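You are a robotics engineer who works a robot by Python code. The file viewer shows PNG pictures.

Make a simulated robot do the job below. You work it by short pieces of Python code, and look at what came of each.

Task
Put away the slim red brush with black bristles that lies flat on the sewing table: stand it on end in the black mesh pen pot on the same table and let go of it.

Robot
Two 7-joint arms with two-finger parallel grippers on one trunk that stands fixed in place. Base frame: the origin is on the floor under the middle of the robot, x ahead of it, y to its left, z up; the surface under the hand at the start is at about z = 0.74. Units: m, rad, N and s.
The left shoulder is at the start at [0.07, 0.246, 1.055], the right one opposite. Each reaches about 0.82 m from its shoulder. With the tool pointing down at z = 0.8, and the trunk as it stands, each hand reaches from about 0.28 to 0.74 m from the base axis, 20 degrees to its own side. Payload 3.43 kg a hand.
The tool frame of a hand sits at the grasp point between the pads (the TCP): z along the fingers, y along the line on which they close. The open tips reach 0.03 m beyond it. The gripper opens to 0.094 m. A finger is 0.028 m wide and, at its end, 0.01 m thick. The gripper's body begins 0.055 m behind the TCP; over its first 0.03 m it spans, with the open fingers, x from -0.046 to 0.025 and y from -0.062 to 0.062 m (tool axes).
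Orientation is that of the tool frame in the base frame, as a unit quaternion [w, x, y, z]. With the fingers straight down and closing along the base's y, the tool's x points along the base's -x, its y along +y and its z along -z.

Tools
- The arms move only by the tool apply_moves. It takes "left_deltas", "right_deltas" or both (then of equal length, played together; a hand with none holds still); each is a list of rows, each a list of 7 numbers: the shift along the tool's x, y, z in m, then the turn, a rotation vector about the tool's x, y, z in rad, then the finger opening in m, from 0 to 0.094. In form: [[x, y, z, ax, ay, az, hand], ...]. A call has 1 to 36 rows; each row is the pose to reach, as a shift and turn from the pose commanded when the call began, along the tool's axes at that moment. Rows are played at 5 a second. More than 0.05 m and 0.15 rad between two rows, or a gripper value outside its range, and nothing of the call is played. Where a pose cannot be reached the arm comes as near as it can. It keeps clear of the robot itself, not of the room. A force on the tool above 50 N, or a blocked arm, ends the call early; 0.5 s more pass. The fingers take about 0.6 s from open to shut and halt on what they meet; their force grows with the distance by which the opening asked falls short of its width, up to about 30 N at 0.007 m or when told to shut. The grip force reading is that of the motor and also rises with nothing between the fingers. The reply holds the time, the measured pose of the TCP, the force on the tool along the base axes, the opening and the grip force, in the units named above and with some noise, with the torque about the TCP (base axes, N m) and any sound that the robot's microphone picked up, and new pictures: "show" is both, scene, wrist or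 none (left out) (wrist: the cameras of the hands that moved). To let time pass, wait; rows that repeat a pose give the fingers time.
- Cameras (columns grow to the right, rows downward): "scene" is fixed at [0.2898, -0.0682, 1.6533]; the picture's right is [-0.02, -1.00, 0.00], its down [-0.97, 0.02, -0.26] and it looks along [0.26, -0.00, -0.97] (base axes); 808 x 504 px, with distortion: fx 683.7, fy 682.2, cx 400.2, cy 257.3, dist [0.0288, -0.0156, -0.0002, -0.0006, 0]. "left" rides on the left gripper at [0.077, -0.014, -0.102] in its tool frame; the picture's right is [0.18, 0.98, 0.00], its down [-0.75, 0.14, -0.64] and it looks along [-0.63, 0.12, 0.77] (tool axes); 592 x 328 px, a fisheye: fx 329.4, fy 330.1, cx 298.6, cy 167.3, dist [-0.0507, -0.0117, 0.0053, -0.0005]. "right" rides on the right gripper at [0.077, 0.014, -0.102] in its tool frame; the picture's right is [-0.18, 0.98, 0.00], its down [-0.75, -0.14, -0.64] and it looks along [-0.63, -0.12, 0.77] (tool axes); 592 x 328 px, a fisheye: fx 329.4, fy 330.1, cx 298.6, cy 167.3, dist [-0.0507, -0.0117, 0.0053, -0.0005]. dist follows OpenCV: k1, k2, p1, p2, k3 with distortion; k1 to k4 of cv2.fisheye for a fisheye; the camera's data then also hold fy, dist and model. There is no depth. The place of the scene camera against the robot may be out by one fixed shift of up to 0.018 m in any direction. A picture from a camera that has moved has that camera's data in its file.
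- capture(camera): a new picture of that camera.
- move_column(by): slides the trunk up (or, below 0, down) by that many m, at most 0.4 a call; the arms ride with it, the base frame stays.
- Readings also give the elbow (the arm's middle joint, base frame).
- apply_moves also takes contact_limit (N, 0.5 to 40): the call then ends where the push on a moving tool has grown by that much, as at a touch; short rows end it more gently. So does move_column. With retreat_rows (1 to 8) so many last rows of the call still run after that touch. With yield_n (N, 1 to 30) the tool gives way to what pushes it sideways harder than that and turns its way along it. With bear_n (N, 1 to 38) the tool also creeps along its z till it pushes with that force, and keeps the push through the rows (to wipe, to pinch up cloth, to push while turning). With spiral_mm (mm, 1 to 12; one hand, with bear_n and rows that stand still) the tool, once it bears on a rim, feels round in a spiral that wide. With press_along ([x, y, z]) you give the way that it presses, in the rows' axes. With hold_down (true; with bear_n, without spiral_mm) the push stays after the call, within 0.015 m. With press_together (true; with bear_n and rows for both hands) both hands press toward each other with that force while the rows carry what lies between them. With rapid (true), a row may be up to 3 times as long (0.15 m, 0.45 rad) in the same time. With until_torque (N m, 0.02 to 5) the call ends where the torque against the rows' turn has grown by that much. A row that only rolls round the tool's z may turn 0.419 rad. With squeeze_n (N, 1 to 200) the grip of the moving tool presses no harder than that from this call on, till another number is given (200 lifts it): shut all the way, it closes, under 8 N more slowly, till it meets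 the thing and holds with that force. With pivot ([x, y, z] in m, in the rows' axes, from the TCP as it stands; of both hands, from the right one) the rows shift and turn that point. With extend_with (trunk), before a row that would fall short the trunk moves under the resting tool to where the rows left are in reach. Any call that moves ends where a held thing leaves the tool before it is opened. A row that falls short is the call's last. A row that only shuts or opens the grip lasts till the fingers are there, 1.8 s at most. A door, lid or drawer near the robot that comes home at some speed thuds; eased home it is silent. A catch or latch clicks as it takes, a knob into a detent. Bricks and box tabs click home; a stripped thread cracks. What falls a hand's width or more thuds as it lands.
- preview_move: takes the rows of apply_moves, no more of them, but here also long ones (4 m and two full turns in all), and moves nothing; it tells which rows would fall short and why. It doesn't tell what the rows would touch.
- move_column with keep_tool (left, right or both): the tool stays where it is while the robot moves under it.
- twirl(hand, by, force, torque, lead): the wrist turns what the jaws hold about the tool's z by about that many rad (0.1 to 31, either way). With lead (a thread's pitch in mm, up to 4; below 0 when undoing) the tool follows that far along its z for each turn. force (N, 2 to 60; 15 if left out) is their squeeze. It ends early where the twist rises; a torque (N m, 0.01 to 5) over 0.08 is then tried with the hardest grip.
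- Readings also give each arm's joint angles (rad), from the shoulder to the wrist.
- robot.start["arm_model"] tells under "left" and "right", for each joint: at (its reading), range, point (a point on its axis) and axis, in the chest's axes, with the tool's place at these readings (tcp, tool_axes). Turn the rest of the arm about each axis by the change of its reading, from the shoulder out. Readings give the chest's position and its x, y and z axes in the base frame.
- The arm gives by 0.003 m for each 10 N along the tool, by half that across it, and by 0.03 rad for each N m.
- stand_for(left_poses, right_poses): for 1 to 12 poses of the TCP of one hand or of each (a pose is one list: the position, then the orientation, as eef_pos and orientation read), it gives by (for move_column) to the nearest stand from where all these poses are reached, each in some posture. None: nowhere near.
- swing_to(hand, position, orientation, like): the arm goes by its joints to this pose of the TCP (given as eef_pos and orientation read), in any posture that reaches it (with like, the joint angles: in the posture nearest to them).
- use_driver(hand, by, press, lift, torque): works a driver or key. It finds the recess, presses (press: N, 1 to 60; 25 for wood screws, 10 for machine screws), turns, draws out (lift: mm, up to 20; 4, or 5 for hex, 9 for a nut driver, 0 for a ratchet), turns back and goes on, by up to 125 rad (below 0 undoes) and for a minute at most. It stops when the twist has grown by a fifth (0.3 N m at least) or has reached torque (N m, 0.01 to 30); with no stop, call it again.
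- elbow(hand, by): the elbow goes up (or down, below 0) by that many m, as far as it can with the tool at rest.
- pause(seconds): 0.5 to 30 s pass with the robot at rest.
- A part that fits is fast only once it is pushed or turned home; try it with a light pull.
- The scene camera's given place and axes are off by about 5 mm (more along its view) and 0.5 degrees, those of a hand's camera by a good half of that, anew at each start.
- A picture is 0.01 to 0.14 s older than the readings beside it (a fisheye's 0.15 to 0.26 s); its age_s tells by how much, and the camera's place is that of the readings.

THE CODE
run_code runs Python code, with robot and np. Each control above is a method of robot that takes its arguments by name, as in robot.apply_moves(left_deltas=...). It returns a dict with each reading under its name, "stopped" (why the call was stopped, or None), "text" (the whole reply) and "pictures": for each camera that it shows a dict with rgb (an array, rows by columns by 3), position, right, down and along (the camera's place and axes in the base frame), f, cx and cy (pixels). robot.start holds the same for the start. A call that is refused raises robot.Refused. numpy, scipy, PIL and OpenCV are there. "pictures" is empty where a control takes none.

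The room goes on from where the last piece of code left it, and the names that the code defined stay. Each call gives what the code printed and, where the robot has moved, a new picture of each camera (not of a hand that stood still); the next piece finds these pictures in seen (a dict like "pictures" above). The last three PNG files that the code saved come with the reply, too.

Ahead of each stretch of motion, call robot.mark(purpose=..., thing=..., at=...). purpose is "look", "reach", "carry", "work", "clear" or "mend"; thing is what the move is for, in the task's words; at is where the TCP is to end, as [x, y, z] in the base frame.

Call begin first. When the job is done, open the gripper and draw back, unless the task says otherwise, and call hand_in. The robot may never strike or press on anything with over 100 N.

Request:
begin()

```text
The code runs in /workdir/runs/start0.
clock: 0.0
left_eef_pos: [0.5823, 0.0727, 1.0511]
left_orientation: [0.0, 0.001, 1.0, 0.0]
left_contact_force: [0.2, 0.3, -0.2]
left_torque: [0.05, 0.02, 0.01]
left_grip_width: 0.0939
left_grip_force: 0.0
left_joint angles: [2.456, -0.112, 0.405, 1.038, 0.351, -1.717, 0.934]
left_elbow: [0.2736, 0.2, 1.2596]
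right_eef_pos: [0.5045, -0.3213, 1.1409]
right_orientation: [0.0, 0.001, 1.0, 0.0]
right_contact_force: [0.7, -0.1, 0.1]
right_torque: [0.01, 0.0, -0.01]
right_grip_width: 0.0938
right_grip_force: 0.1
right_joint angles: [2.386, 0.862, 1.204, 1.382, 1.042, 2.506, 2.662]
right_elbow: [0.2218, -0.4483, 1.2032]
trunk travel left (down, up): [-0.635, 0.205]
chest position: [-0.0004, -0.0, 1.055]
chest axes: [[1.0, -0.0002, -0.0002], [0.0002, 1.0, 0.0001], [0.0002, -0.0001, 1.0]]
at 0 s; pictures: scene, right, left
```

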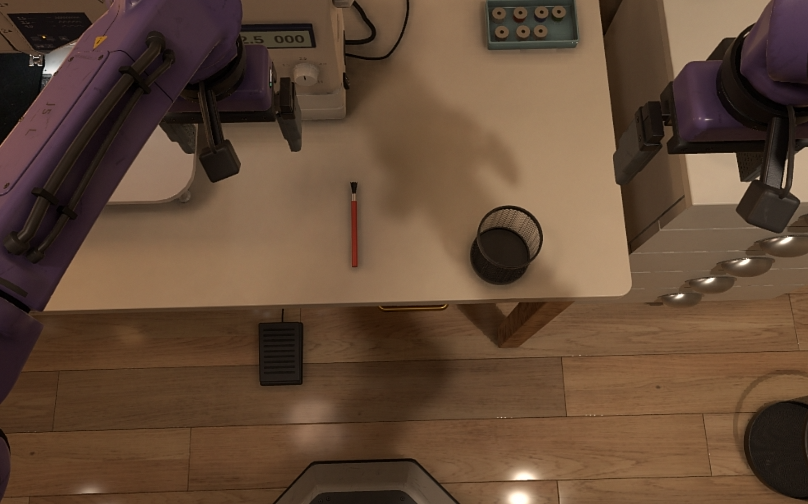

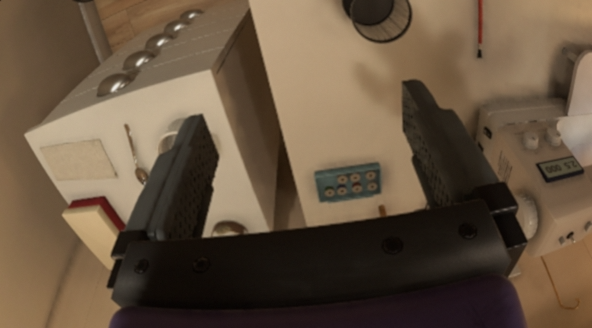

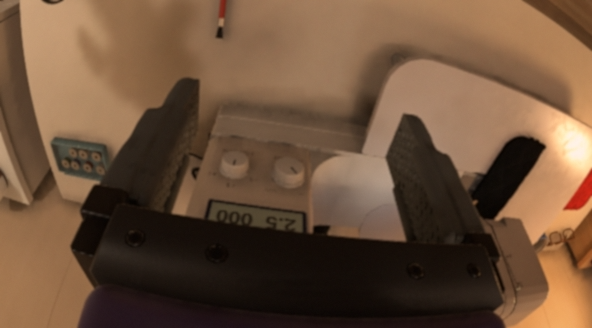

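```python
from PIL import Image
import cv2
S=robot.start
print(S.keys())
for k,p in S['pictures'].items():
    print(k,{a:b for a,b in p.items() if a!='rgb'})
print(S['arm_model'])
im=Image.fromarray(S['pictures']['scene']['rgb'])
im.crop((320,160,580,320)).resize((1560,960),Image.BICUBIC).save('a.png')
Image.fromarray(S['pictures']['right']['rgb']).crop((320,0,520,100)).resize((1400,700),Image.BICUBIC).save('b.png')
im.resize((1616,1008),Image.BICUBIC).save('c.png')
```

```text
dict_keys(['stopped', 'text', 'clock', 'left_eef_pos', 'left_orientation', 'left_contact_force', 'left_torque', 'left_grip_width', 'left_grip_force', 'left_joint angles', 'left_elbow', 'right_eef_pos', 'right_orientation', 'right_contact_force', 'right_torque', 'right_grip_width', 'right_grip_force', 'right_joint angles', 'right_elbow', 'trunk travel left (down, up)', 'chest position', 'chest axes', 'pictures', 'arm_model'])
scene {'position': array([ 0.2898, -0.0682,  1.6533]), 'right': array([-0.0189, -0.9998,  0.    ]), 'down': array([-0.9666,  0.0182, -0.2558]), 'along': array([ 0.2558, -0.0048, -0.9667]), 'f': 683.7, 'cx': 400.2, 'cy': 257.3, 'fy': 682.2, 'dist': array([ 0.0288, -0.0156, -0.0002, -0.0006,  0.    ]), 'model': 'radial', 'age_s': 0.112}
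right {'position': array([ 0.4263, -0.3057,  1.2425]), 'right': array([ 1.837e-01,  9.830e-01, -6.000e-04]), 'down': array([ 0.7545, -0.1406,  0.6411]), 'along': array([ 0.6301, -0.1183, -0.7674]), 'f': 329.4, 'cx': 298.6, 'cy': 167.3, 'fy': 330.1, 'dist': array([-0.0507, -0.0117,  0.0053, -0.0005]), 'model': 'fisheye', 'age_s': 0.225}
left {'position': array([0.5053, 0.0593, 1.1534]), 'right': array([-1.830e-01,  9.831e-01,  3.000e-04]), 'down': array([0.7538, 0.1402, 0.642 ]), 'along': array([ 0.6311,  0.1177, -0.7667]), 'f': 329.4, 'cx': 298.6, 'cy': 167.3, 'fy': 330.1, 'dist': array([-0.0507, -0.0117,  0.0053, -0.0005]), 'model': 'fisheye', 'age_s': 0.202}
{'left': {'at': [2.45568, -0.11135, 0.40561, 1.03899, 0.35133, -1.71671, 0.93427], 'range': [[-1.15192, 2.96706], [-0.40143, 2.56563], [-2.56563, 2.56563], [0.03491, 2.51327], [-2.86234, 2.86234], [-2.86234, 2.86234], [-3.00197, 3.00197]], 'point': [[0.0698, 0.1772, 0.0001], [0.0698, 0.2464, 0.0], [0.1245, 0.2368, 0.0669], [0.2723, 0.2027, 0.2045], [0.3753, 0.1635, 0.2183], [0.5819, 0.0738, 0.1863], [0.5819, 0.0738, 0.1313]], 'axis': [[0.0, -1.0, 0.0001], [-0.7739, 0.0001, 0.6333], [-0.6294, 0.111, -0.7691], [0.37, 0.9132, -0.171], [-0.9081, 0.3943, 0.1407], [-0.6967, -0.5145, 0.5], [-0.0004, 0.0001, 1.0]], 'slides': [False, False, False, False, False, False, False], 'tcp': [0.582, 0.0738, -0.0037], 'tool_axes': [[-1.0, 0.0003, -0.0004], [0.0003, 1.0, -0.0001], [0.0004, -0.0001, -1.0]]}, 'right': {'at': [2.38552, 0.86149, 1.20463, 1.383, 1.04196, 2.50594, 2.6625], 'range': [[-1.15192, 2.96706], [-0.40143, 2.56563], [-2.56563, 2.56563], [0.03491, 2.51327], [-2.86234, 2.86234], [-2.86234, 2.86234], [-3.00197, 3.00197]], 'point': [[0.0698, -0.1769, 0.0001], [0.0698, -0.2461, 0.0001], [0.1086, -0.312, 0.0413], [0.2213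, -0.4478, 0.1454], [0.3176, -0.4245, 0.1955], [0.5034, -0.3208, 0.2759], [0.5034, -0.3208, 0.2209]], 'axis': [[0.0, -1.0, 0.0001], [0.7276, -0.0001, -0.686], [0.4468, -0.7588, 0.474], [-0.493, 0.2333, 0.8382], [0.8168, 0.4558, 0.3536], [0.4, 0.7683, -0.4998], [0.0003, 0.0003, -1.0]], 'slides': [False, False, False, False, False, False, False], 'tcp': [0.5035, -0.3208, 0.0859], 'tool_axes': [[-1.0, 0.0008, -0.0003], [0.0008, 1.0, 0.0003], [0.0003, 0.0003, -1.0]]}}
at 0 s; pictures: a.png, b.png, c.png
```

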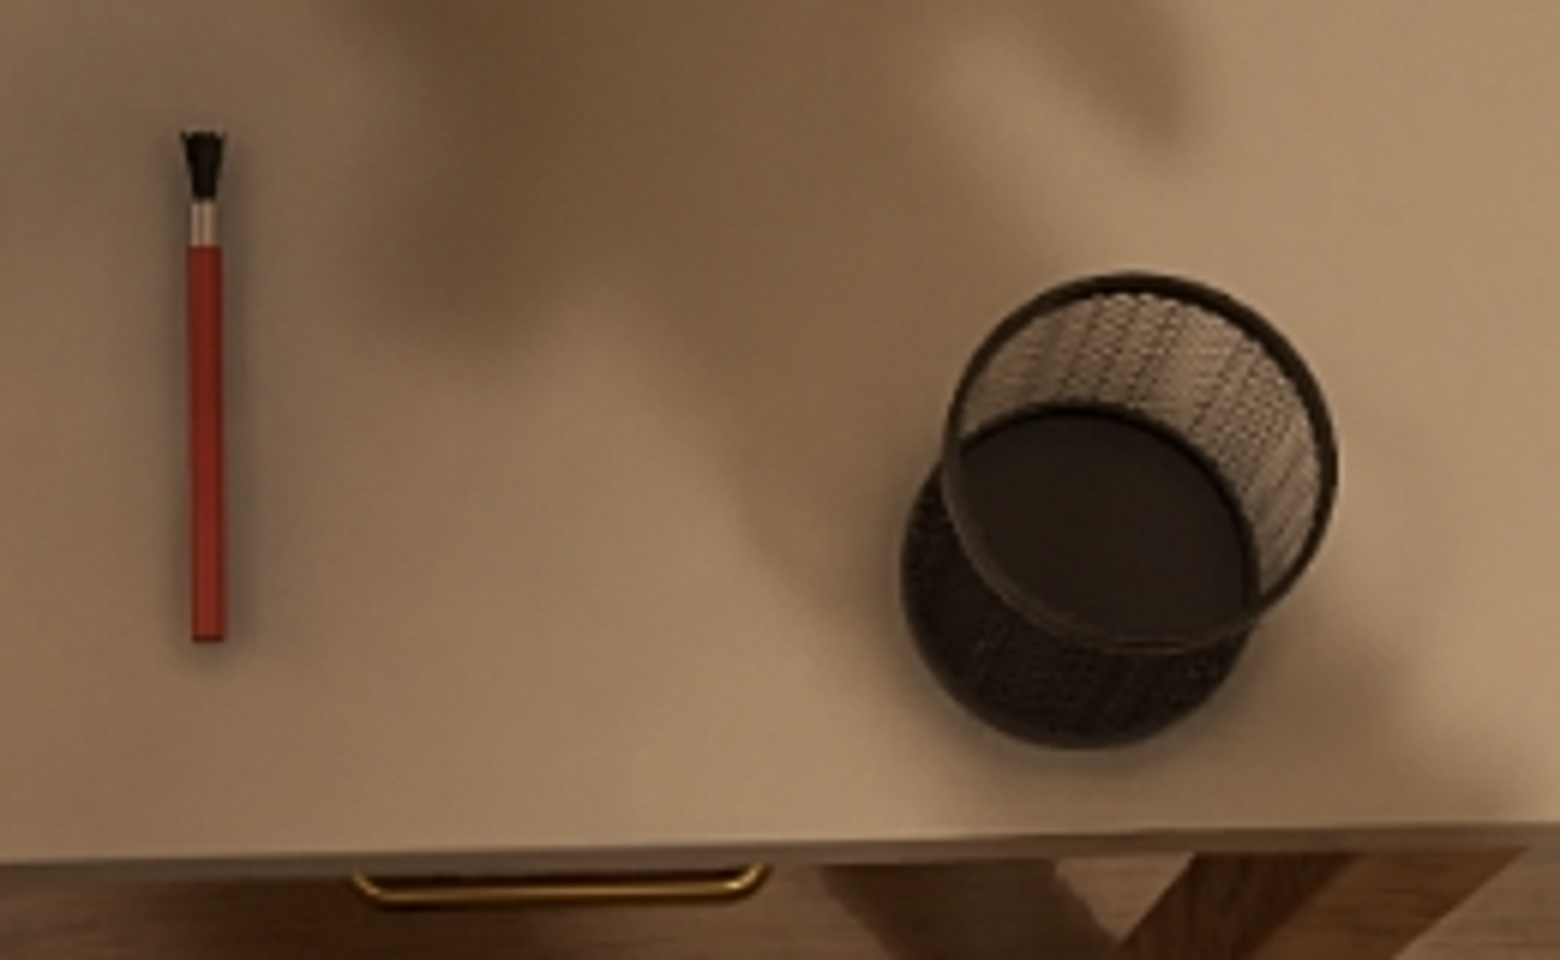

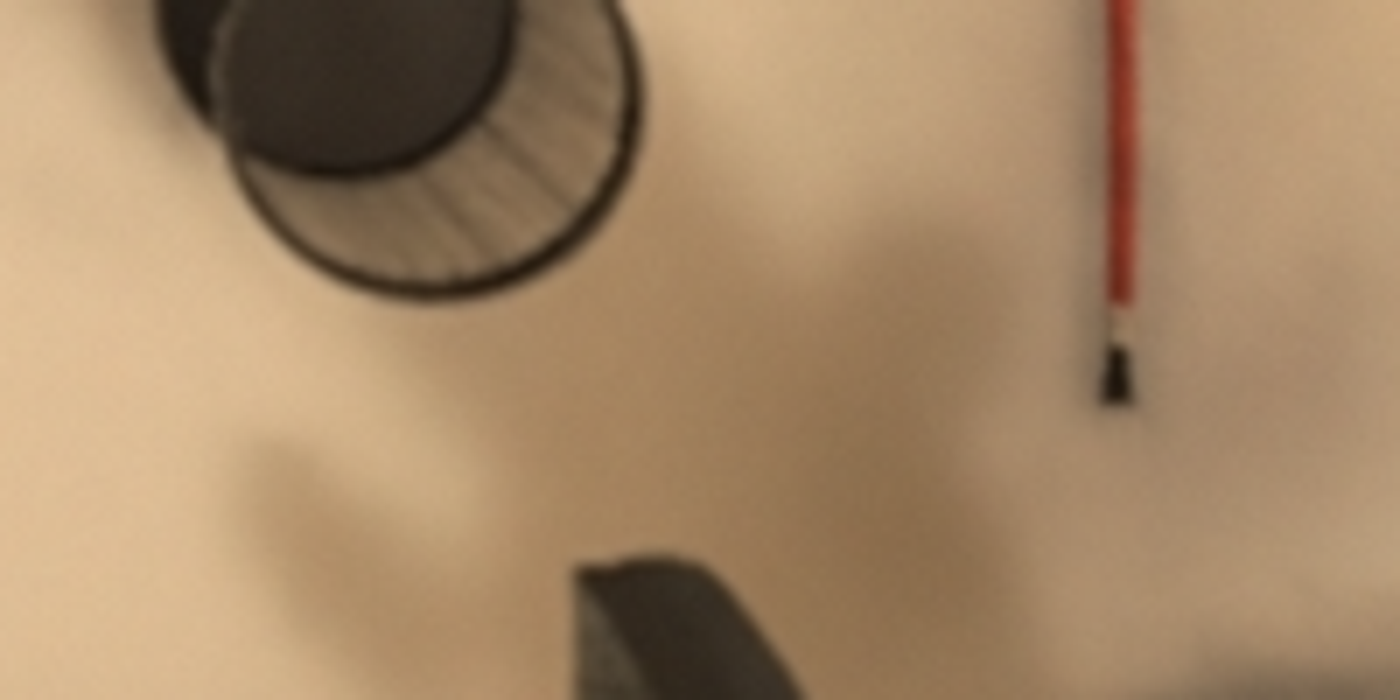

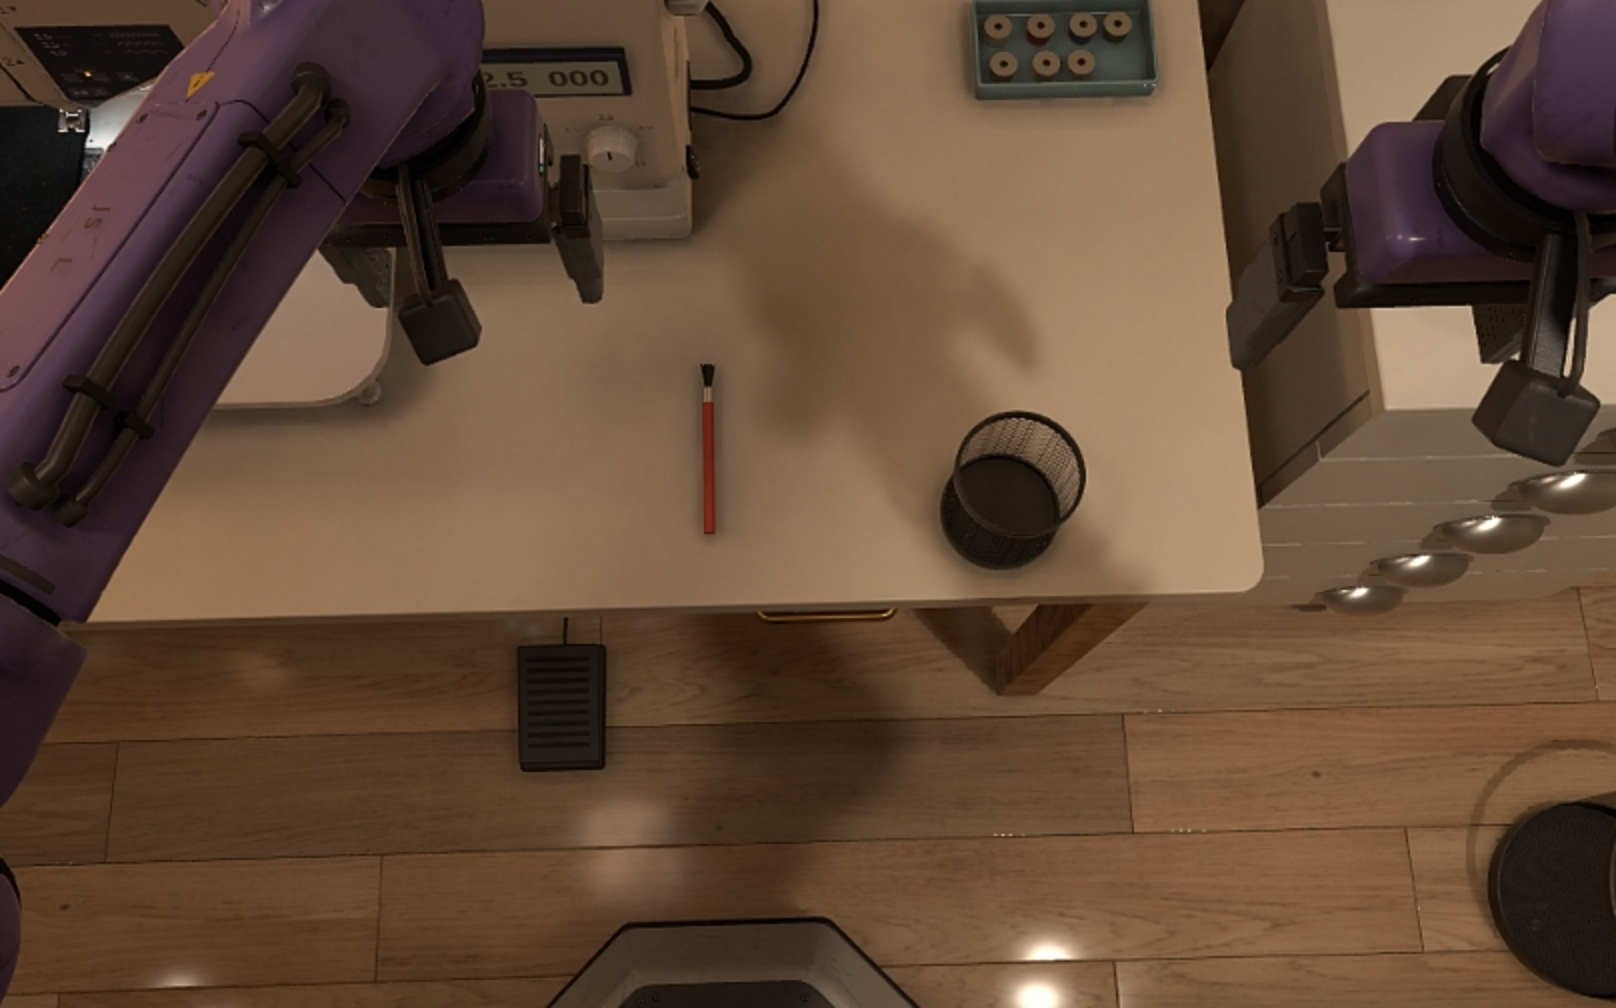

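```python
from scipy.spatial.transform import Rotation as Rot
def ray(p,u,v):
    K=np.array([[p['f'],0,p['cx']],[0,p['fy'],p['cy']],[0,0,1.]])
    pt=np.array([[[u,v]]],float)
    if p['model']=='fisheye': n=cv2.fisheye.undistortPoints(pt,K,np.array(p['dist'],float))[0,0]
    else: n=cv2.undistortPoints(pt,K,np.array(p['dist'],float))[0,0]
    d=n[0]*p['right']+n[1]*p['down']+p['along']
    return np.array(p['position']),d/np.linalg.norm(d)
def onz(p,u,v,z):
    o,d=ray(p,u,v); return o+d*(z-o[2])/d[2]
def proj(p,X):
    X=np.atleast_2d(X)-p['position']
    c=np.stack([X@p['right'],X@p['down'],X@p['along']],1)
    K=np.array([[p['f'],0,p['cx']],[0,p['fy'],p['cy']],[0,0,1.]])
    if p['model']=='fisheye': r=cv2.fisheye.projectPoints(c[None],np.zeros(3),np.zeros(3),K,np.array(p['dist'],float))[0]
    else: r=cv2.projectPoints(c,np.zeros(3),np.zeros(3),K,np.array(p['dist'],float))[0]
    return r.reshape(-1,2)
def tri(rs):
    A=np.zeros((3,3));b=np.zeros(3)
    for o,d in rs:
        M=np.eye(3)-np.outer(d,d);A+=M;b+=M@o
    X=np.linalg.solve(A,b)
    return X,[np.linalg.norm(np.cross(X-o,d)) for o,d in rs]
P=S['pictures'];sc,rc,lc=P['scene'],P['right'],P['left']
def cs(x,y): return 320+(x+.5)/6-.5,160+(y+.5)/6-.5
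def cr(x,y): return 320+(x+.5)/7-.5,(y+.5)/7-.5
Image.fromarray(lc['rgb']).crop((180,0,280,60)).resize((1000,600),Image.BICUBIC).save('a.png')
print('tip',tri([ray(sc,*cs(203,132)),ray(rc,*cr(1116,405))]))
print('tip3',tri([ray(sc,*cs(203,132)),ray(rc,*cr(1116,405)),ray(lc,219.2,37.5)]))
print('tipLR',tri([ray(rc,*cr(1116,405)),ray(lc,219.2,37.5)]))
print('red end',tri([ray(sc,*cs(204,246)),ray(rc,*cr(1121,304))]))
for z in (.74,.745):
  print(z,onz(sc,*cs(203,132),z),onz(sc,*cs(204,246),z),onz(sc,*cs(209,640),z),onz(sc,*cs(192,600),z)-onz(sc,*cs(226,600),z))
  print(onz(rc,*cr(1116,405),z),onz(rc,*cr(1121,304),z),onz(lc,219.2,37.5,z))
print('pot base',[onz(sc,*cs(*q),.74).round(4) for q in [(899,570),(1080,750),(1075,400),(1262,575)]])
for z in (.82,.84,.86): print('pot rim',z,[onz(sc,*cs(*q),z).round(4) for q in [(941,465),(1140,655),(1135,271),(1340,465)]])
```

```text
tip (array([ 0.65406102, -0.00704912,  0.71931829]), [np.float64(0.001537991798723617), np.float64(0.001537991798723448)])
tip3 (array([ 0.64583939, -0.01559394,  0.73993726]), [np.float64(0.0074367008333011695), np.float64(0.0029752330636363703), np.float64(0.004859227662207744)])
tipLR (array([ 0.64554182, -0.02007328,  0.74241061]), [np.float64(5.796149025942311e-05), np.float64(5.796149025941783e-05)])
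red end (array([ 0.62436856, -0.00720872,  0.71999159]), [np.float64(0.0014032373884012282), np.float64(0.0014032373884013255)])
0.74 [ 0.64438861 -0.00829911  0.74      ] [ 0.61573964 -0.00848214  0.74      ] [ 0.51988752 -0.00947662  0.74      ] [0.00014769 0.00781701 0.        ]
[ 0.64666166 -0.01869204  0.74      ] [ 0.61822649 -0.01844483  0.74      ] [ 0.64630324 -0.02052806  0.74      ]
0.745 [ 0.64244737 -0.00862704  0.745     ] [ 0.61395523 -0.00880908  0.745     ] [ 0.51862787 -0.00979811  0.745     ] [0.00014688 0.00777421 0.        ]
[ 0.64446901 -0.02154784  0.745     ] [ 0.61631678 -0.02130309  0.745     ] [ 0.64459783 -0.01956255  0.745     ]
pot base [array([ 0.5336, -0.1685,  0.74  ]), array([ 0.4902, -0.2078,  0.74  ]), array([ 0.5739, -0.2113,  0.74  ]), array([ 0.5308, -0.252 ,  0.74  ])]
pot rim 0.82 [array([ 0.5351, -0.1697,  0.82  ]), array([ 0.4928, -0.2093,  0.82  ]), array([ 0.5777, -0.2132,  0.82  ]), array([ 0.5335, -0.254 ,  0.82  ])]
pot rim 0.84 [array([ 0.5292, -0.1672,  0.84  ]), array([ 0.4879, -0.2059,  0.84  ]), array([ 0.5708, -0.2098,  0.84  ]), array([ 0.5276, -0.2495,  0.84  ])]
pot rim 0.86 [array([ 0.5233, -0.1648,  0.86  ]), array([ 0.4831, -0.2025,  0.86  ]), array([ 0.5639, -0.2063,  0.86  ]), array([ 0.5218, -0.2451,  0.86  ])]
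at 0 s; pictures: a.png
```

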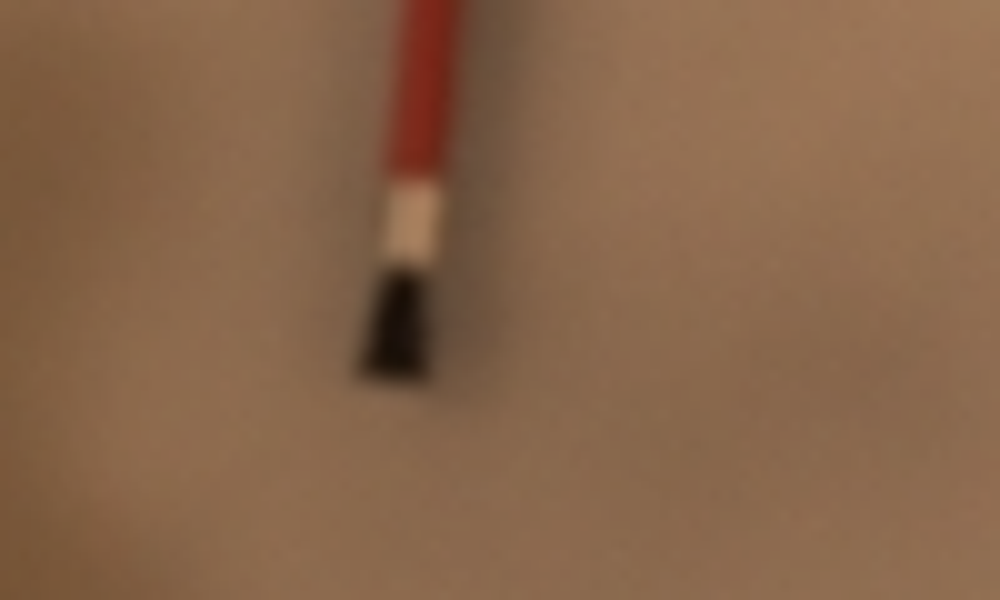

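```python
from scipy.optimize import least_squares
def Rq(q): return Rot.from_quat([q[1],q[2],q[3],q[0]])
def qR(R):
    q=R.as_quat(); return [q[3],q[0],q[1],q[2]]
def circ(pts):
    pts=np.array(pts)[:,:2]
    r=least_squares(lambda x:np.linalg.norm(pts-x[:2],axis=1)-x[2],[*pts.mean(0),.04]); return r.x.round(4),np.abs(r.fun).max().round(4)
rimR=[(208,80),(228,165),(290,250),(430,303),(540,268),(615,190),(644,95),(622,5)]
for z in (.82,.83,.84): print('right cam rim',z,circ([onz(rc,*cr(*q),z) for q in rimR]))
baseR=[(155,5),(170,70),(210,130),(260,167),(340,182),(430,160),(490,105),(520,20)]
print('right cam base',circ([onz(rc,*cr(*q),.743) for q in baseR]))
g=np.clip(255*(lc['rgb']/255.)**0.55,0,255).astype(np.uint8)
Image.fromarray(g).crop((60,50,540,270)).resize((1920,880),Image.BICUBIC).save('a.png')
R0=Rq(S['left_orientation']);p0=np.array(S['left_eef_pos'])
for s in(-1,1):
  print(s,[((proj(lc,p0+R0.apply([x,s*.047,z]))[0]-[60,50])*4).round() for x,z in[(.014,.03),(0,.03),(-.014,.03),(.014,0),(-.014,0)]])
Rd=Rot.from_matrix(np.array([[-1,0,0],[0,1,0],[0,0,-1.]]))
def Rplace(az,beta): return Rot.from_euler('z',az,degrees=True)*Rot.from_euler('y',-(90-beta),degrees=True)*Rd
print(robot.stand_for(left_poses=[[.608,-.02,.772,*qR(Rd)]]))
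for az in(-20,-45,-70,-90):
    R=Rplace(az,24); d=Rot.from_euler('z',az,degrees=True).apply([1,0,0])
    gp=np.array([.534,-.221,.826])+.02*d
    t=gp-R.apply([0,0,.027])
    print(az,t.round(3),robot.stand_for(left_poses=[[*t,*qR(R)],[*(t+[0,0,.11]),*qR(R)]])['text'])
```

```text
right cam rim 0.82 (array([ 0.5351, -0.2164,  0.0424]), np.float64(0.0009))
right cam rim 0.83 (array([ 0.5325, -0.2185,  0.0414]), np.float64(0.0009))
right cam rim 0.84 (array([ 0.53  , -0.2206,  0.0404]), np.float64(0.0009))
right cam base (array([ 0.5335, -0.2185,  0.0408]), np.float64(0.0006))
-1 [array([556.,  91.]), array([552., 198.]), array([550., 297.]), array([474., 221.]), array([482., 451.])]
1 [array([1358.,  225.]), array([1320.,  320.]), array([1284.,  409.]), array([1430.,  373.]), array([1334.,  571.])]
{'stopped': None, 'text': 'by: None', 'by': None, 'pictures': {}}
-20 [ 0.53  -0.219  0.837] by: -0.1
-45 [ 0.531 -0.218  0.837] by: 0.0
-70 [ 0.532 -0.217  0.837] by: -0.1
-90 [ 0.534 -0.216  0.837] by: -0.1
at 0 s; pictures: scene, a.png
```

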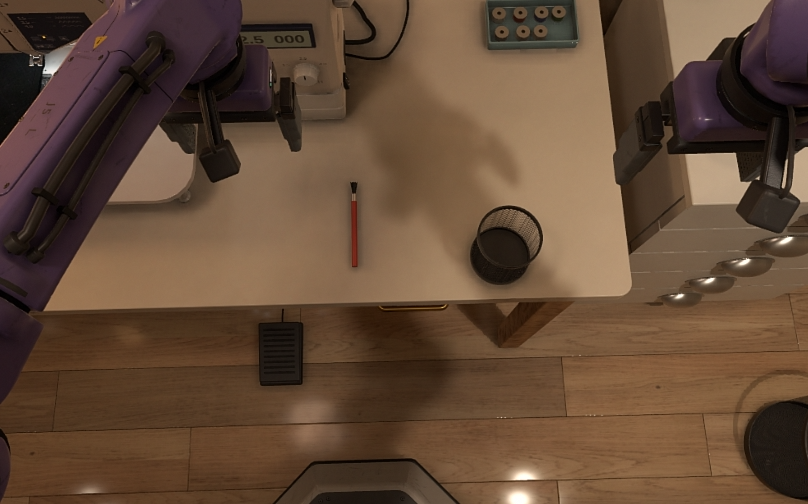

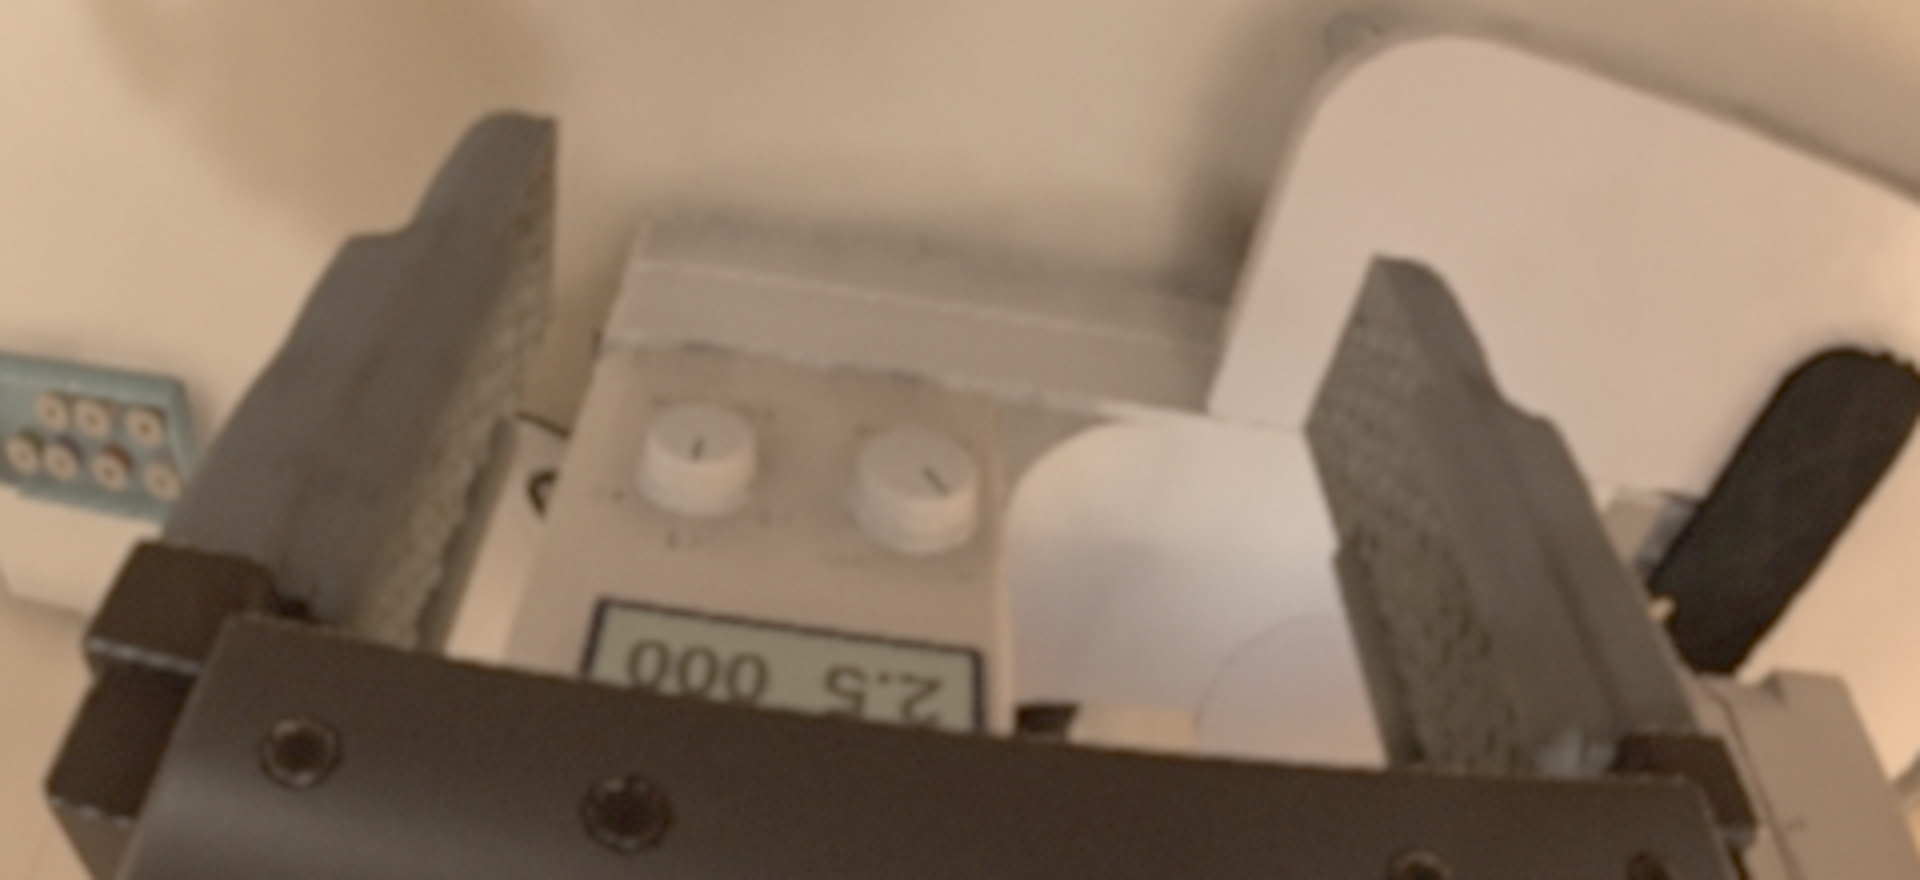

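```python
def rows_from(p0,R0,poses):
    return [[*R0.inv().apply(np.array(p)-p0),*(R0.inv()*R).as_rotvec(),w] for p,R,w in poses]
def Rg(th): return Rot.from_euler('y',-th,degrees=True)*Rd
for h in('left','right'):
  R0=Rq(S[h+'_orientation']);p0=np.array(S[h+'_eef_pos'])
  for th in(-10,0,10):
    R=Rg(th);t=np.array([.608,-.02,.7445])-R.apply([0,0,.027])
    r=robot.preview_move(**{h+'_deltas':rows_from(p0,R0,[(t+[0,0,.08],R,.04),(t,R,.04)])})
    print(h,th,r['text'],'|',robot.stand_for(**{h+'_poses':[[*t,*qR(R)]]})['text'])
print(r.keys())
```

```text
left -10 left hand would fall short: row 1, 2 (row 1: joint 2 at its end (1 is at the shoulder); short by 0.01 m and 0.0 rad; no clear posture reaches the last pose from here; it does with the tool turned by [0.0, -0.524, 0.0] rad about the base axes; with extend_with the robot looks for a place from which the rows are in reach) | by: None
left 0 every row is in reach | by: None
left 10 every row is in reach | by: -0.1
right -10 every row is in reach | by: None
right 0 right hand would fall short: row 1, 2 (row 1: the arm would meet the other arm; short by 0.025 m and 0.0 rad; another posture of the arm reaches the last pose; with extend_with the robot looks for a place from which the rows are in reach) | by: 0.0
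right 10 right hand would fall short: row 1, 2 (row 1: the arm would meet the other arm; short by 0.025 m and 0.017 rad; another posture of the arm reaches the last pose; with extend_with the robot looks for a place from which the rows are in reach) | by: 0.0
dict_keys(['stopped', 'text', 'right hand would fall short', 'pictures'])
at 0 s; pictures: scene
```

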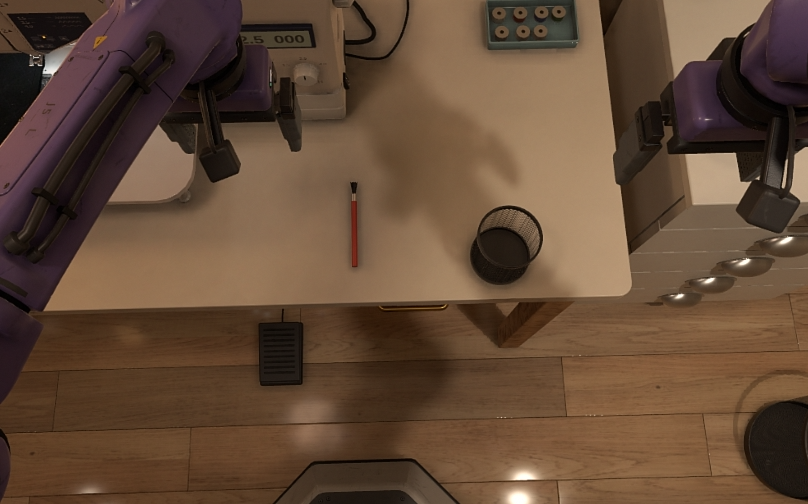

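```python
from scipy.spatial.transform import Slerp
print('knob',tri([ray(sc,305.5+9,76),ray(lc,60+700/4,50+445/4),ray(rc,531,136)]))
print('machine base corner',onz(lc,60+645/4,50+228/4,.74),'cam corner',onz(sc,214,182,1.165))
R0=Rq(S['left_orientation']);p0=np.array(S['left_eef_pos'])
C=np.array([.533,-.219,0])
tg=np.array([.612,-.02,.772])
for beta in(15,):
 for az in(0,-10,-20,-30,-45,-60,-75):
    R=Rplace(az,beta); d=Rot.from_euler('z',az,degrees=True).apply([1,0,0])
    t=C+[0,0,.836]+.02*d-R.apply([0,0,.027])
    sl=Slerp([0,1],Rot.concatenate([Rd,R]))
    up=t+[0,0,.115]
    poses=[(tg+[0,0,.06],Rd,.04),(tg,Rd,.04),(tg+[0,0,.06],Rd,0)]
    a=tg+[0,0,.06]
    for s in np.linspace(0,1,9)[1:]:
        p=a+(up-a)*s; p[2]=a[2]+(up[2]-a[2])*np.sin(s*np.pi/2)
        poses.append((p,sl(s),0))
    poses+=[(t,R,0),(t-R.apply([0,0,.05])+[0,0,.03],R,.02),(t-R.apply([0,0,.08])+[0,0,.08],R,.02)]
    print(beta,az,robot.preview_move(left_deltas=rows_from(p0,R0,poses))['text'])
```

```text
knob (array([0.73382591, 0.03170623, 0.87711775]), [np.float64(0.0003471904780755838), np.float64(0.002414785615588192), np.float64(0.0024934193911374703)])
machine base corner [ 0.75336658 -0.00954012  0.74      ] cam corner [0.48090502 0.06951205 1.165     ]
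15 0 left hand would fall short: row 12 (row 12: the arm would meet the robot's body; short by 0.009 m and 0.0 rad; another posture of the arm reaches the last pose; with extend_with the robot looks for a place from which the rows are in reach)
15 -10 every row is in reach
15 -20 every row is in reach
15 -30 every row is in reach
15 -45 left hand would fall short: row 12, 13 (row 12: joint 5 at its end (1 is at the shoulder); short by 0.05 m and 0.017 rad; another posture of the arm reaches the last pose; with extend_with the robot looks for a place from which the rows are in reach)
15 -60 every row is in reach
15 -75 every row is in reach
at 0 s; pictures: scene
```

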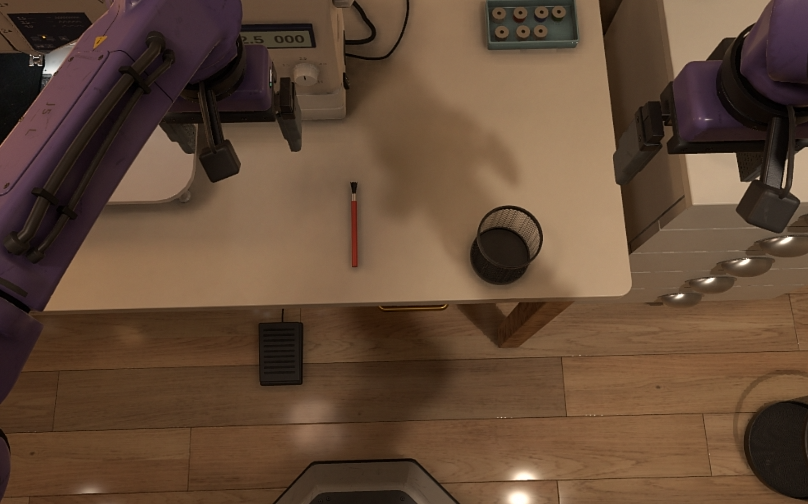

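```python
cmd={'p':np.array(S['left_eef_pos']),'R':Rq(S['left_orientation']),'w':.094}
def play(poses,**kw):
    r=robot.apply_moves(left_deltas=rows_from(cmd['p'],cmd['R'],poses),**kw)
    if r['stopped']:
        cmd['p']=np.array(r['left_eef_pos']);cmd['R']=Rq(r['left_orientation'])
    else:
        cmd['p']=np.array(poses[-1][0]);cmd['R']=poses[-1][1]
    cmd['w']=poses[-1][2]
    print(r['text']); return r
def line(p,R,w,n):
    sl=Slerp([0,1],Rot.concatenate([cmd['R'],R]));out=[]
    for i in range(1,n+1):
        s=i/n;s=s*s*(3-2*s)
        out.append((cmd['p']+(np.array(p)-cmd['p'])*s,sl(s),cmd['w']+(w-cmd['w'])*s))
    return out
robot.mark(purpose='reach',thing='slim red brush',at=[.612,-.02,.772])
r=play(line([.612,-.02,.805],Rd,.034,12))
```

```text
clock: 3.0
left_eef_pos: [0.6141, -0.0193, 0.807]
left_orientation: [0.001, 0.001, 1.0, -0.001]
left_contact_force: [0.4, -0.2, -0.1]
left_torque: [-0.01, -0.02, 0.02]
left_grip_width: 0.0348
left_grip_force: 0.1
left_joint angles: [1.833, -0.307, 0.466, 0.695, -0.01, -1.386, 0.974]
left_elbow: [0.3399, 0.1458, 1.0988]
right_eef_pos: [0.5046, -0.3214, 1.1408]
right_orientation: [0.0, 0.001, 1.0, 0.0]
right_contact_force: [0.0, -0.1, 0.7]
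right_torque: [-0.01, 0.01, -0.02]
right_grip_width: 0.0938
right_grip_force: 0.2
right_joint angles: [2.386, 0.86, 1.204, 1.382, 1.042, 2.506, 2.662]
right_elbow: [0.2211, -0.4478, 1.2031]
left joints allow a turn about the tool's z of: [4.189, -1.571]
trunk travel left (down, up): [-0.635, 0.205]
chest position: [-0.0005, -0.0, 1.0546]
chest axes: [[1.0, 0.0, -0.0001], [0.0, 1.0, 0.0001], [0.0001, -0.0001, 1.0]]
at 3 s; pictures: scene, left
```

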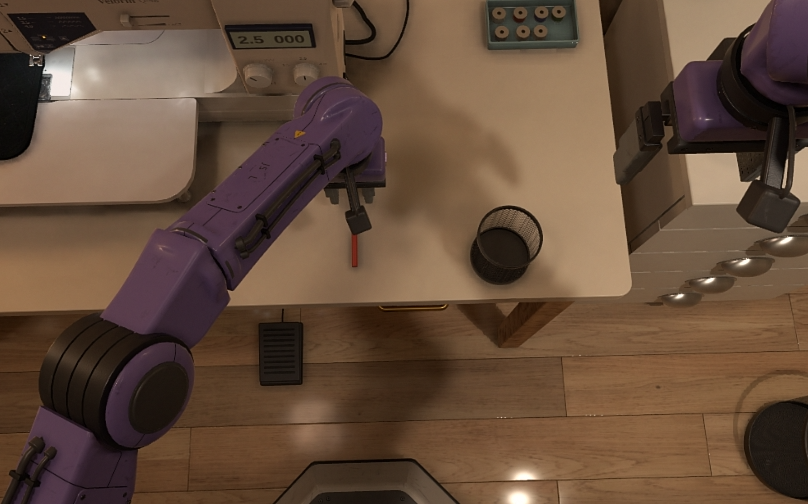

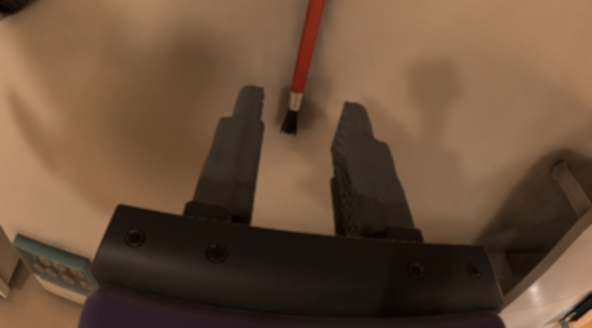

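```python
l2=seen['left'];print({a:b for a,b in l2.items() if a!='rgb'})
Image.fromarray(np.clip(255*(l2['rgb']/255.)**0.6,0,255).astype(np.uint8)).crop((220,0,400,160)).resize((1440,1280),Image.BICUBIC).save('a.png')
print('tip',tri([ray(rc,*cr(1116,405)),ray(lc,219.0,37.5),ray(l2,288,133)]))
print('red end',tri([ray(rc,*cr(1121,304)),ray(lc,221.2,17.6),ray(l2,297,91.5)]))
print('red end L2-R',tri([ray(rc,*cr(1121,304)),ray(l2,297,91.5)]))
print('red end L2-L',tri([ray(lc,221.2,17.6),ray(l2,297,91.5)]))
print(onz(l2,297,91.5,.744),onz(l2,316,2,.744))
```

```text
{'position': array([ 0.5351, -0.0349,  0.9058]), 'right': array([-1.841e-01,  9.829e-01, -6.000e-04]), 'down': array([0.752 , 0.1412, 0.6439]), 'along': array([ 0.6329,  0.1181, -0.7651]), 'f': 329.4, 'cx': 298.6, 'cy': 167.3, 'fy': 330.1, 'dist': array([-0.0507, -0.0117,  0.0053, -0.0005]), 'model': 'fisheye', 'age_s': 0.194}
tip (array([ 0.6453555 , -0.0204648 ,  0.74254508]), [np.float64(0.00030248125795490224), np.float64(0.00019111957425085548), np.float64(0.00047292086381068037)])
red end (array([ 0.61701161, -0.0202688 ,  0.74266258]), [np.float64(0.00029748244988305893), np.float64(0.00024303955865791522), np.float64(0.0005162541584264229)])
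red end L2-R (array([ 0.61652488, -0.02062019,  0.74352537]), [np.float64(0.00034161313747560625), np.float64(0.00034161313747566177)])
red end L2-L (array([ 0.61772829, -0.02049219,  0.7405238 ]), [np.float64(8.646097327366288e-05), np.float64(8.646097327362147e-05)])
[ 0.61591457 -0.0207471   0.744     ] [ 0.56434408 -0.02090652  0.744     ]
at 3 s; pictures: a.png
```

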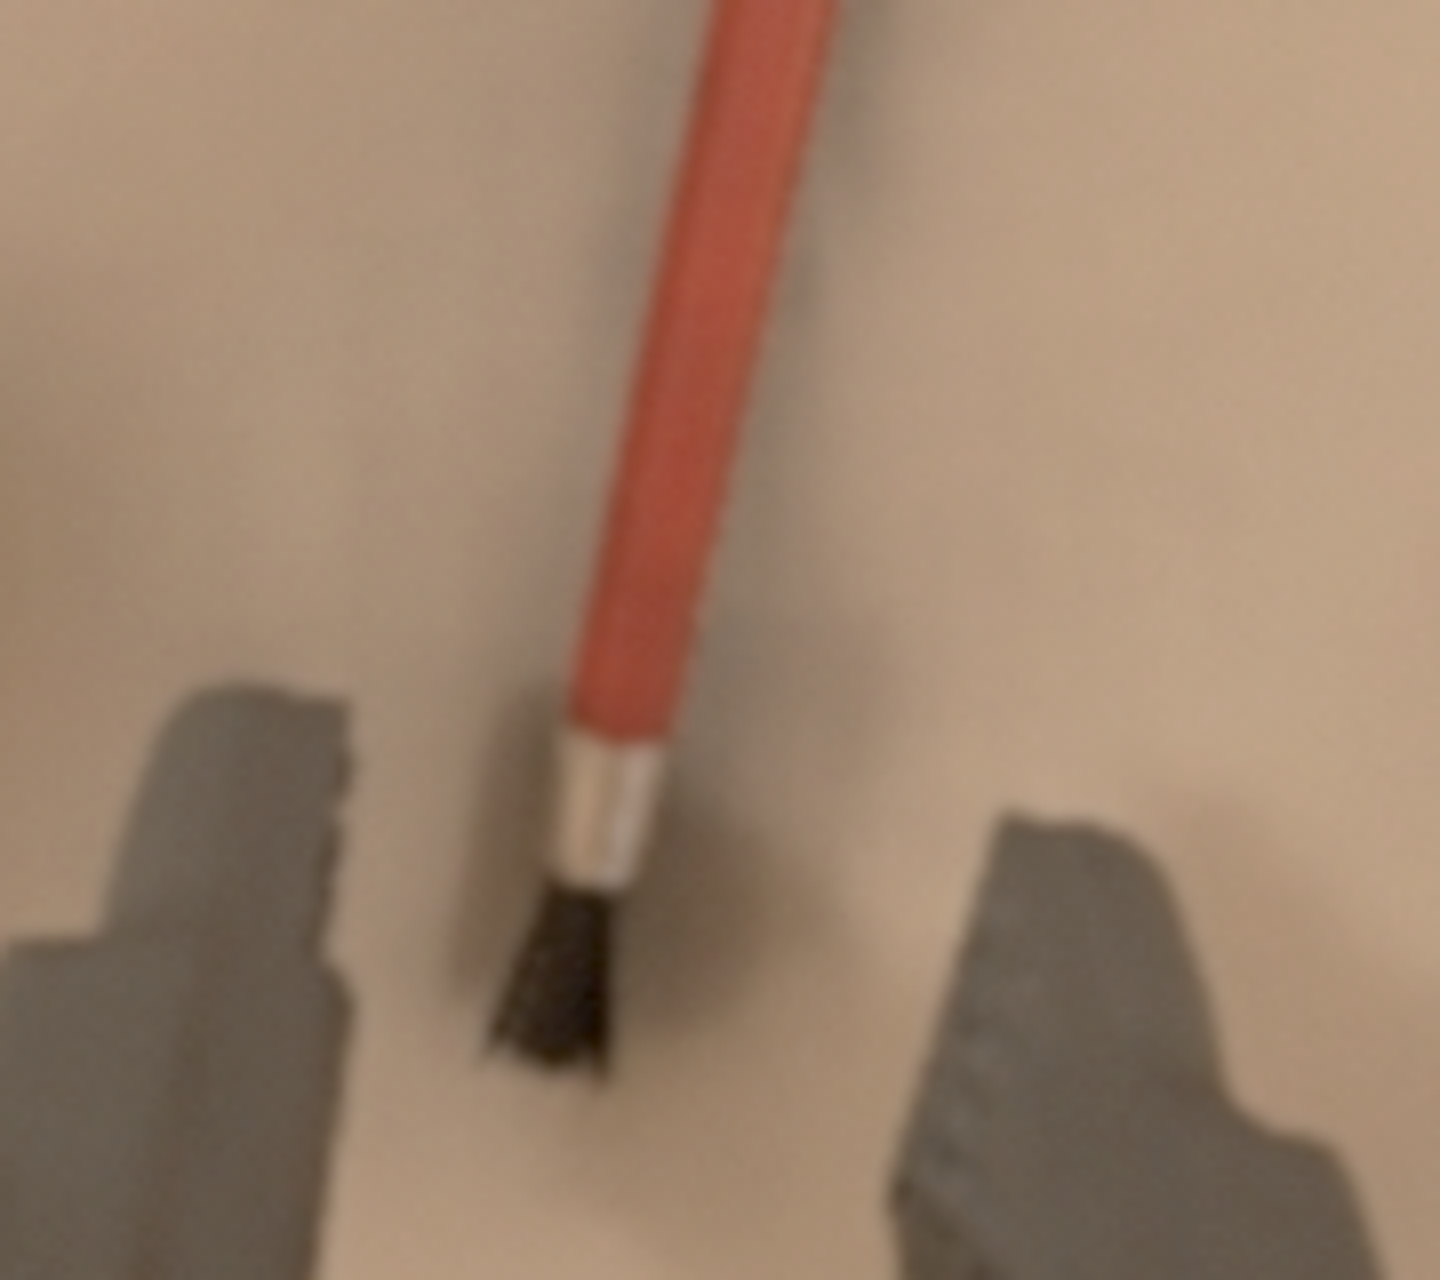

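```python
robot.mark(purpose='reach',thing='slim red brush',at=[.611,-.0205,.770])
zs=[.800,.795,.790,.785,.780,.7765,.774,.7725,.7712,.7702,.7694]
r=play([(np.array([.611,-.0205,z]),Rd,.022) for z in zs],contact_limit=3,show='wrist')
```

```text
clock: 5.7
left_eef_pos: [0.6109, -0.0181, 0.7706]
left_orientation: [0.001, 0.001, 1.0, -0.001]
left_contact_force: [-0.1, 0.8, 0.6]
left_torque: [-0.03, 0.06, 0.01]
left_grip_width: 0.0221
left_grip_force: 0.0
left_joint angles: [1.763, -0.319, 0.433, 0.674, -0.037, -1.325, 0.951]
left_elbow: [0.342, 0.1424, 1.0808]
right_eef_pos: [0.5047, -0.3215, 1.1407]
right_orientation: [0.0, 0.001, 1.0, 0.0]
right_contact_force: [-0.7, -0.1, -0.6]
right_torque: [0.0, -0.04, 0.02]
right_grip_width: 0.0938
right_grip_force: 0.1
right_joint angles: [2.386, 0.86, 1.204, 1.382, 1.042, 2.506, 2.662]
right_elbow: [0.2211, -0.4478, 1.2031]
left joints allow a turn about the tool's z of: [4.189, -1.571]
trunk travel left (down, up): [-0.635, 0.205]
chest position: [-0.0004, -0.0, 1.0546]
chest axes: [[1.0, 0.0, -0.0002], [0.0, 1.0, 0.0002], [0.0002, -0.0002, 1.0]]
at 6 s; pictures: scene, left
```

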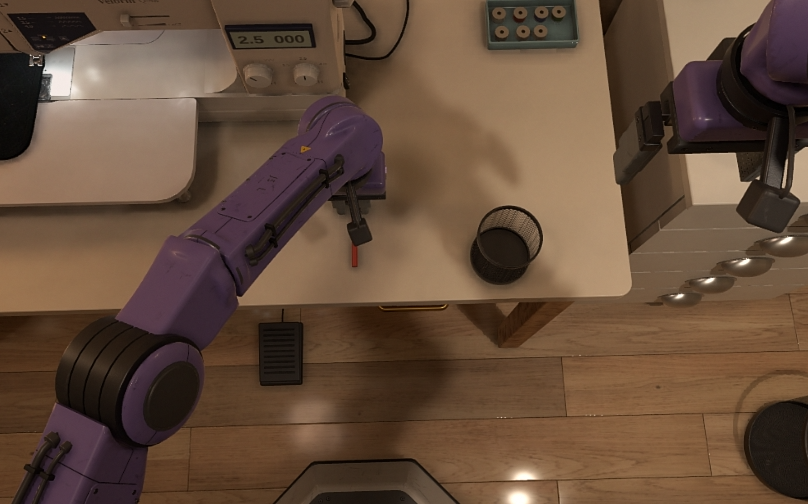

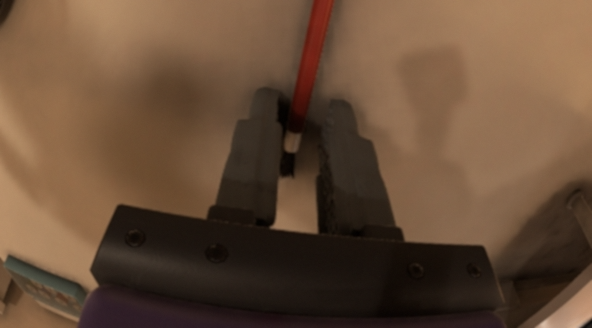

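```python
l3=seen['left'];print(l3['position'], r['pictures']['left']['position'])
Image.fromarray(np.clip(255*(l3['rgb']/255.)**0.6,0,255).astype(np.uint8)).crop((220,40,400,200)).resize((1440,1280),Image.BICUBIC).save('a.png')
print('red end',tri([ray(l2,297,91.7),ray(l3,294.5,132)]))
def redw(p,rows,z):
    a=p['rgb'].astype(float); m=a[...,0]-1.0*a[...,1]
    for v in rows:
        ratio=(a[v-2:v+3,:,1].mean(0))
        k=np.argmax((a[v,:,0]/(a[v,:,1]+5))[270:350])+270
        lo=ratio[k-3:k+4].mean()
        e=[]
        for s in(-1,1):
            hi=ratio[k+s*20];th=(lo+hi)/2;u=k
            while ratio[u+s]<th:u+=s
            e.append(u+s*(th-ratio[u])/(ratio[u+s]-ratio[u]))
        A,B=onz(p,e[0],v,z),onz(p,e[1],v,z)
        print(v,np.round(e,1),((A+B)/2).round(4),round(B[1]-A[1],4))
redw(l2,[5,30,55],.743);redw(l3,[5,30,55],.743)
```

```text
[ 0.5335 -0.0334  0.8716] [ 0.5335 -0.0334  0.8716]
red end (array([ 0.6088246 , -0.02153712,  0.7583156 ]), [np.float64(0.00044439194840753115), np.float64(0.00044439194840754036)])
5 [306.5 324.1] [ 0.5661 -0.0209  0.743 ] 0.0085
30 [300.8 318.3] [ 0.58  -0.021  0.743] 0.0086
55 [296.4 312.8] [ 0.5942 -0.0207  0.743 ] 0.0084
5 [311.  332.2] [ 0.5575 -0.02    0.743 ] 0.0081
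30 [305.6 326.4] [ 0.5684 -0.02    0.743 ] 0.0081
55 [300.4 320.4] [ 0.5797 -0.0199  0.743 ] 0.0081
at 6 s; pictures: a.png
```

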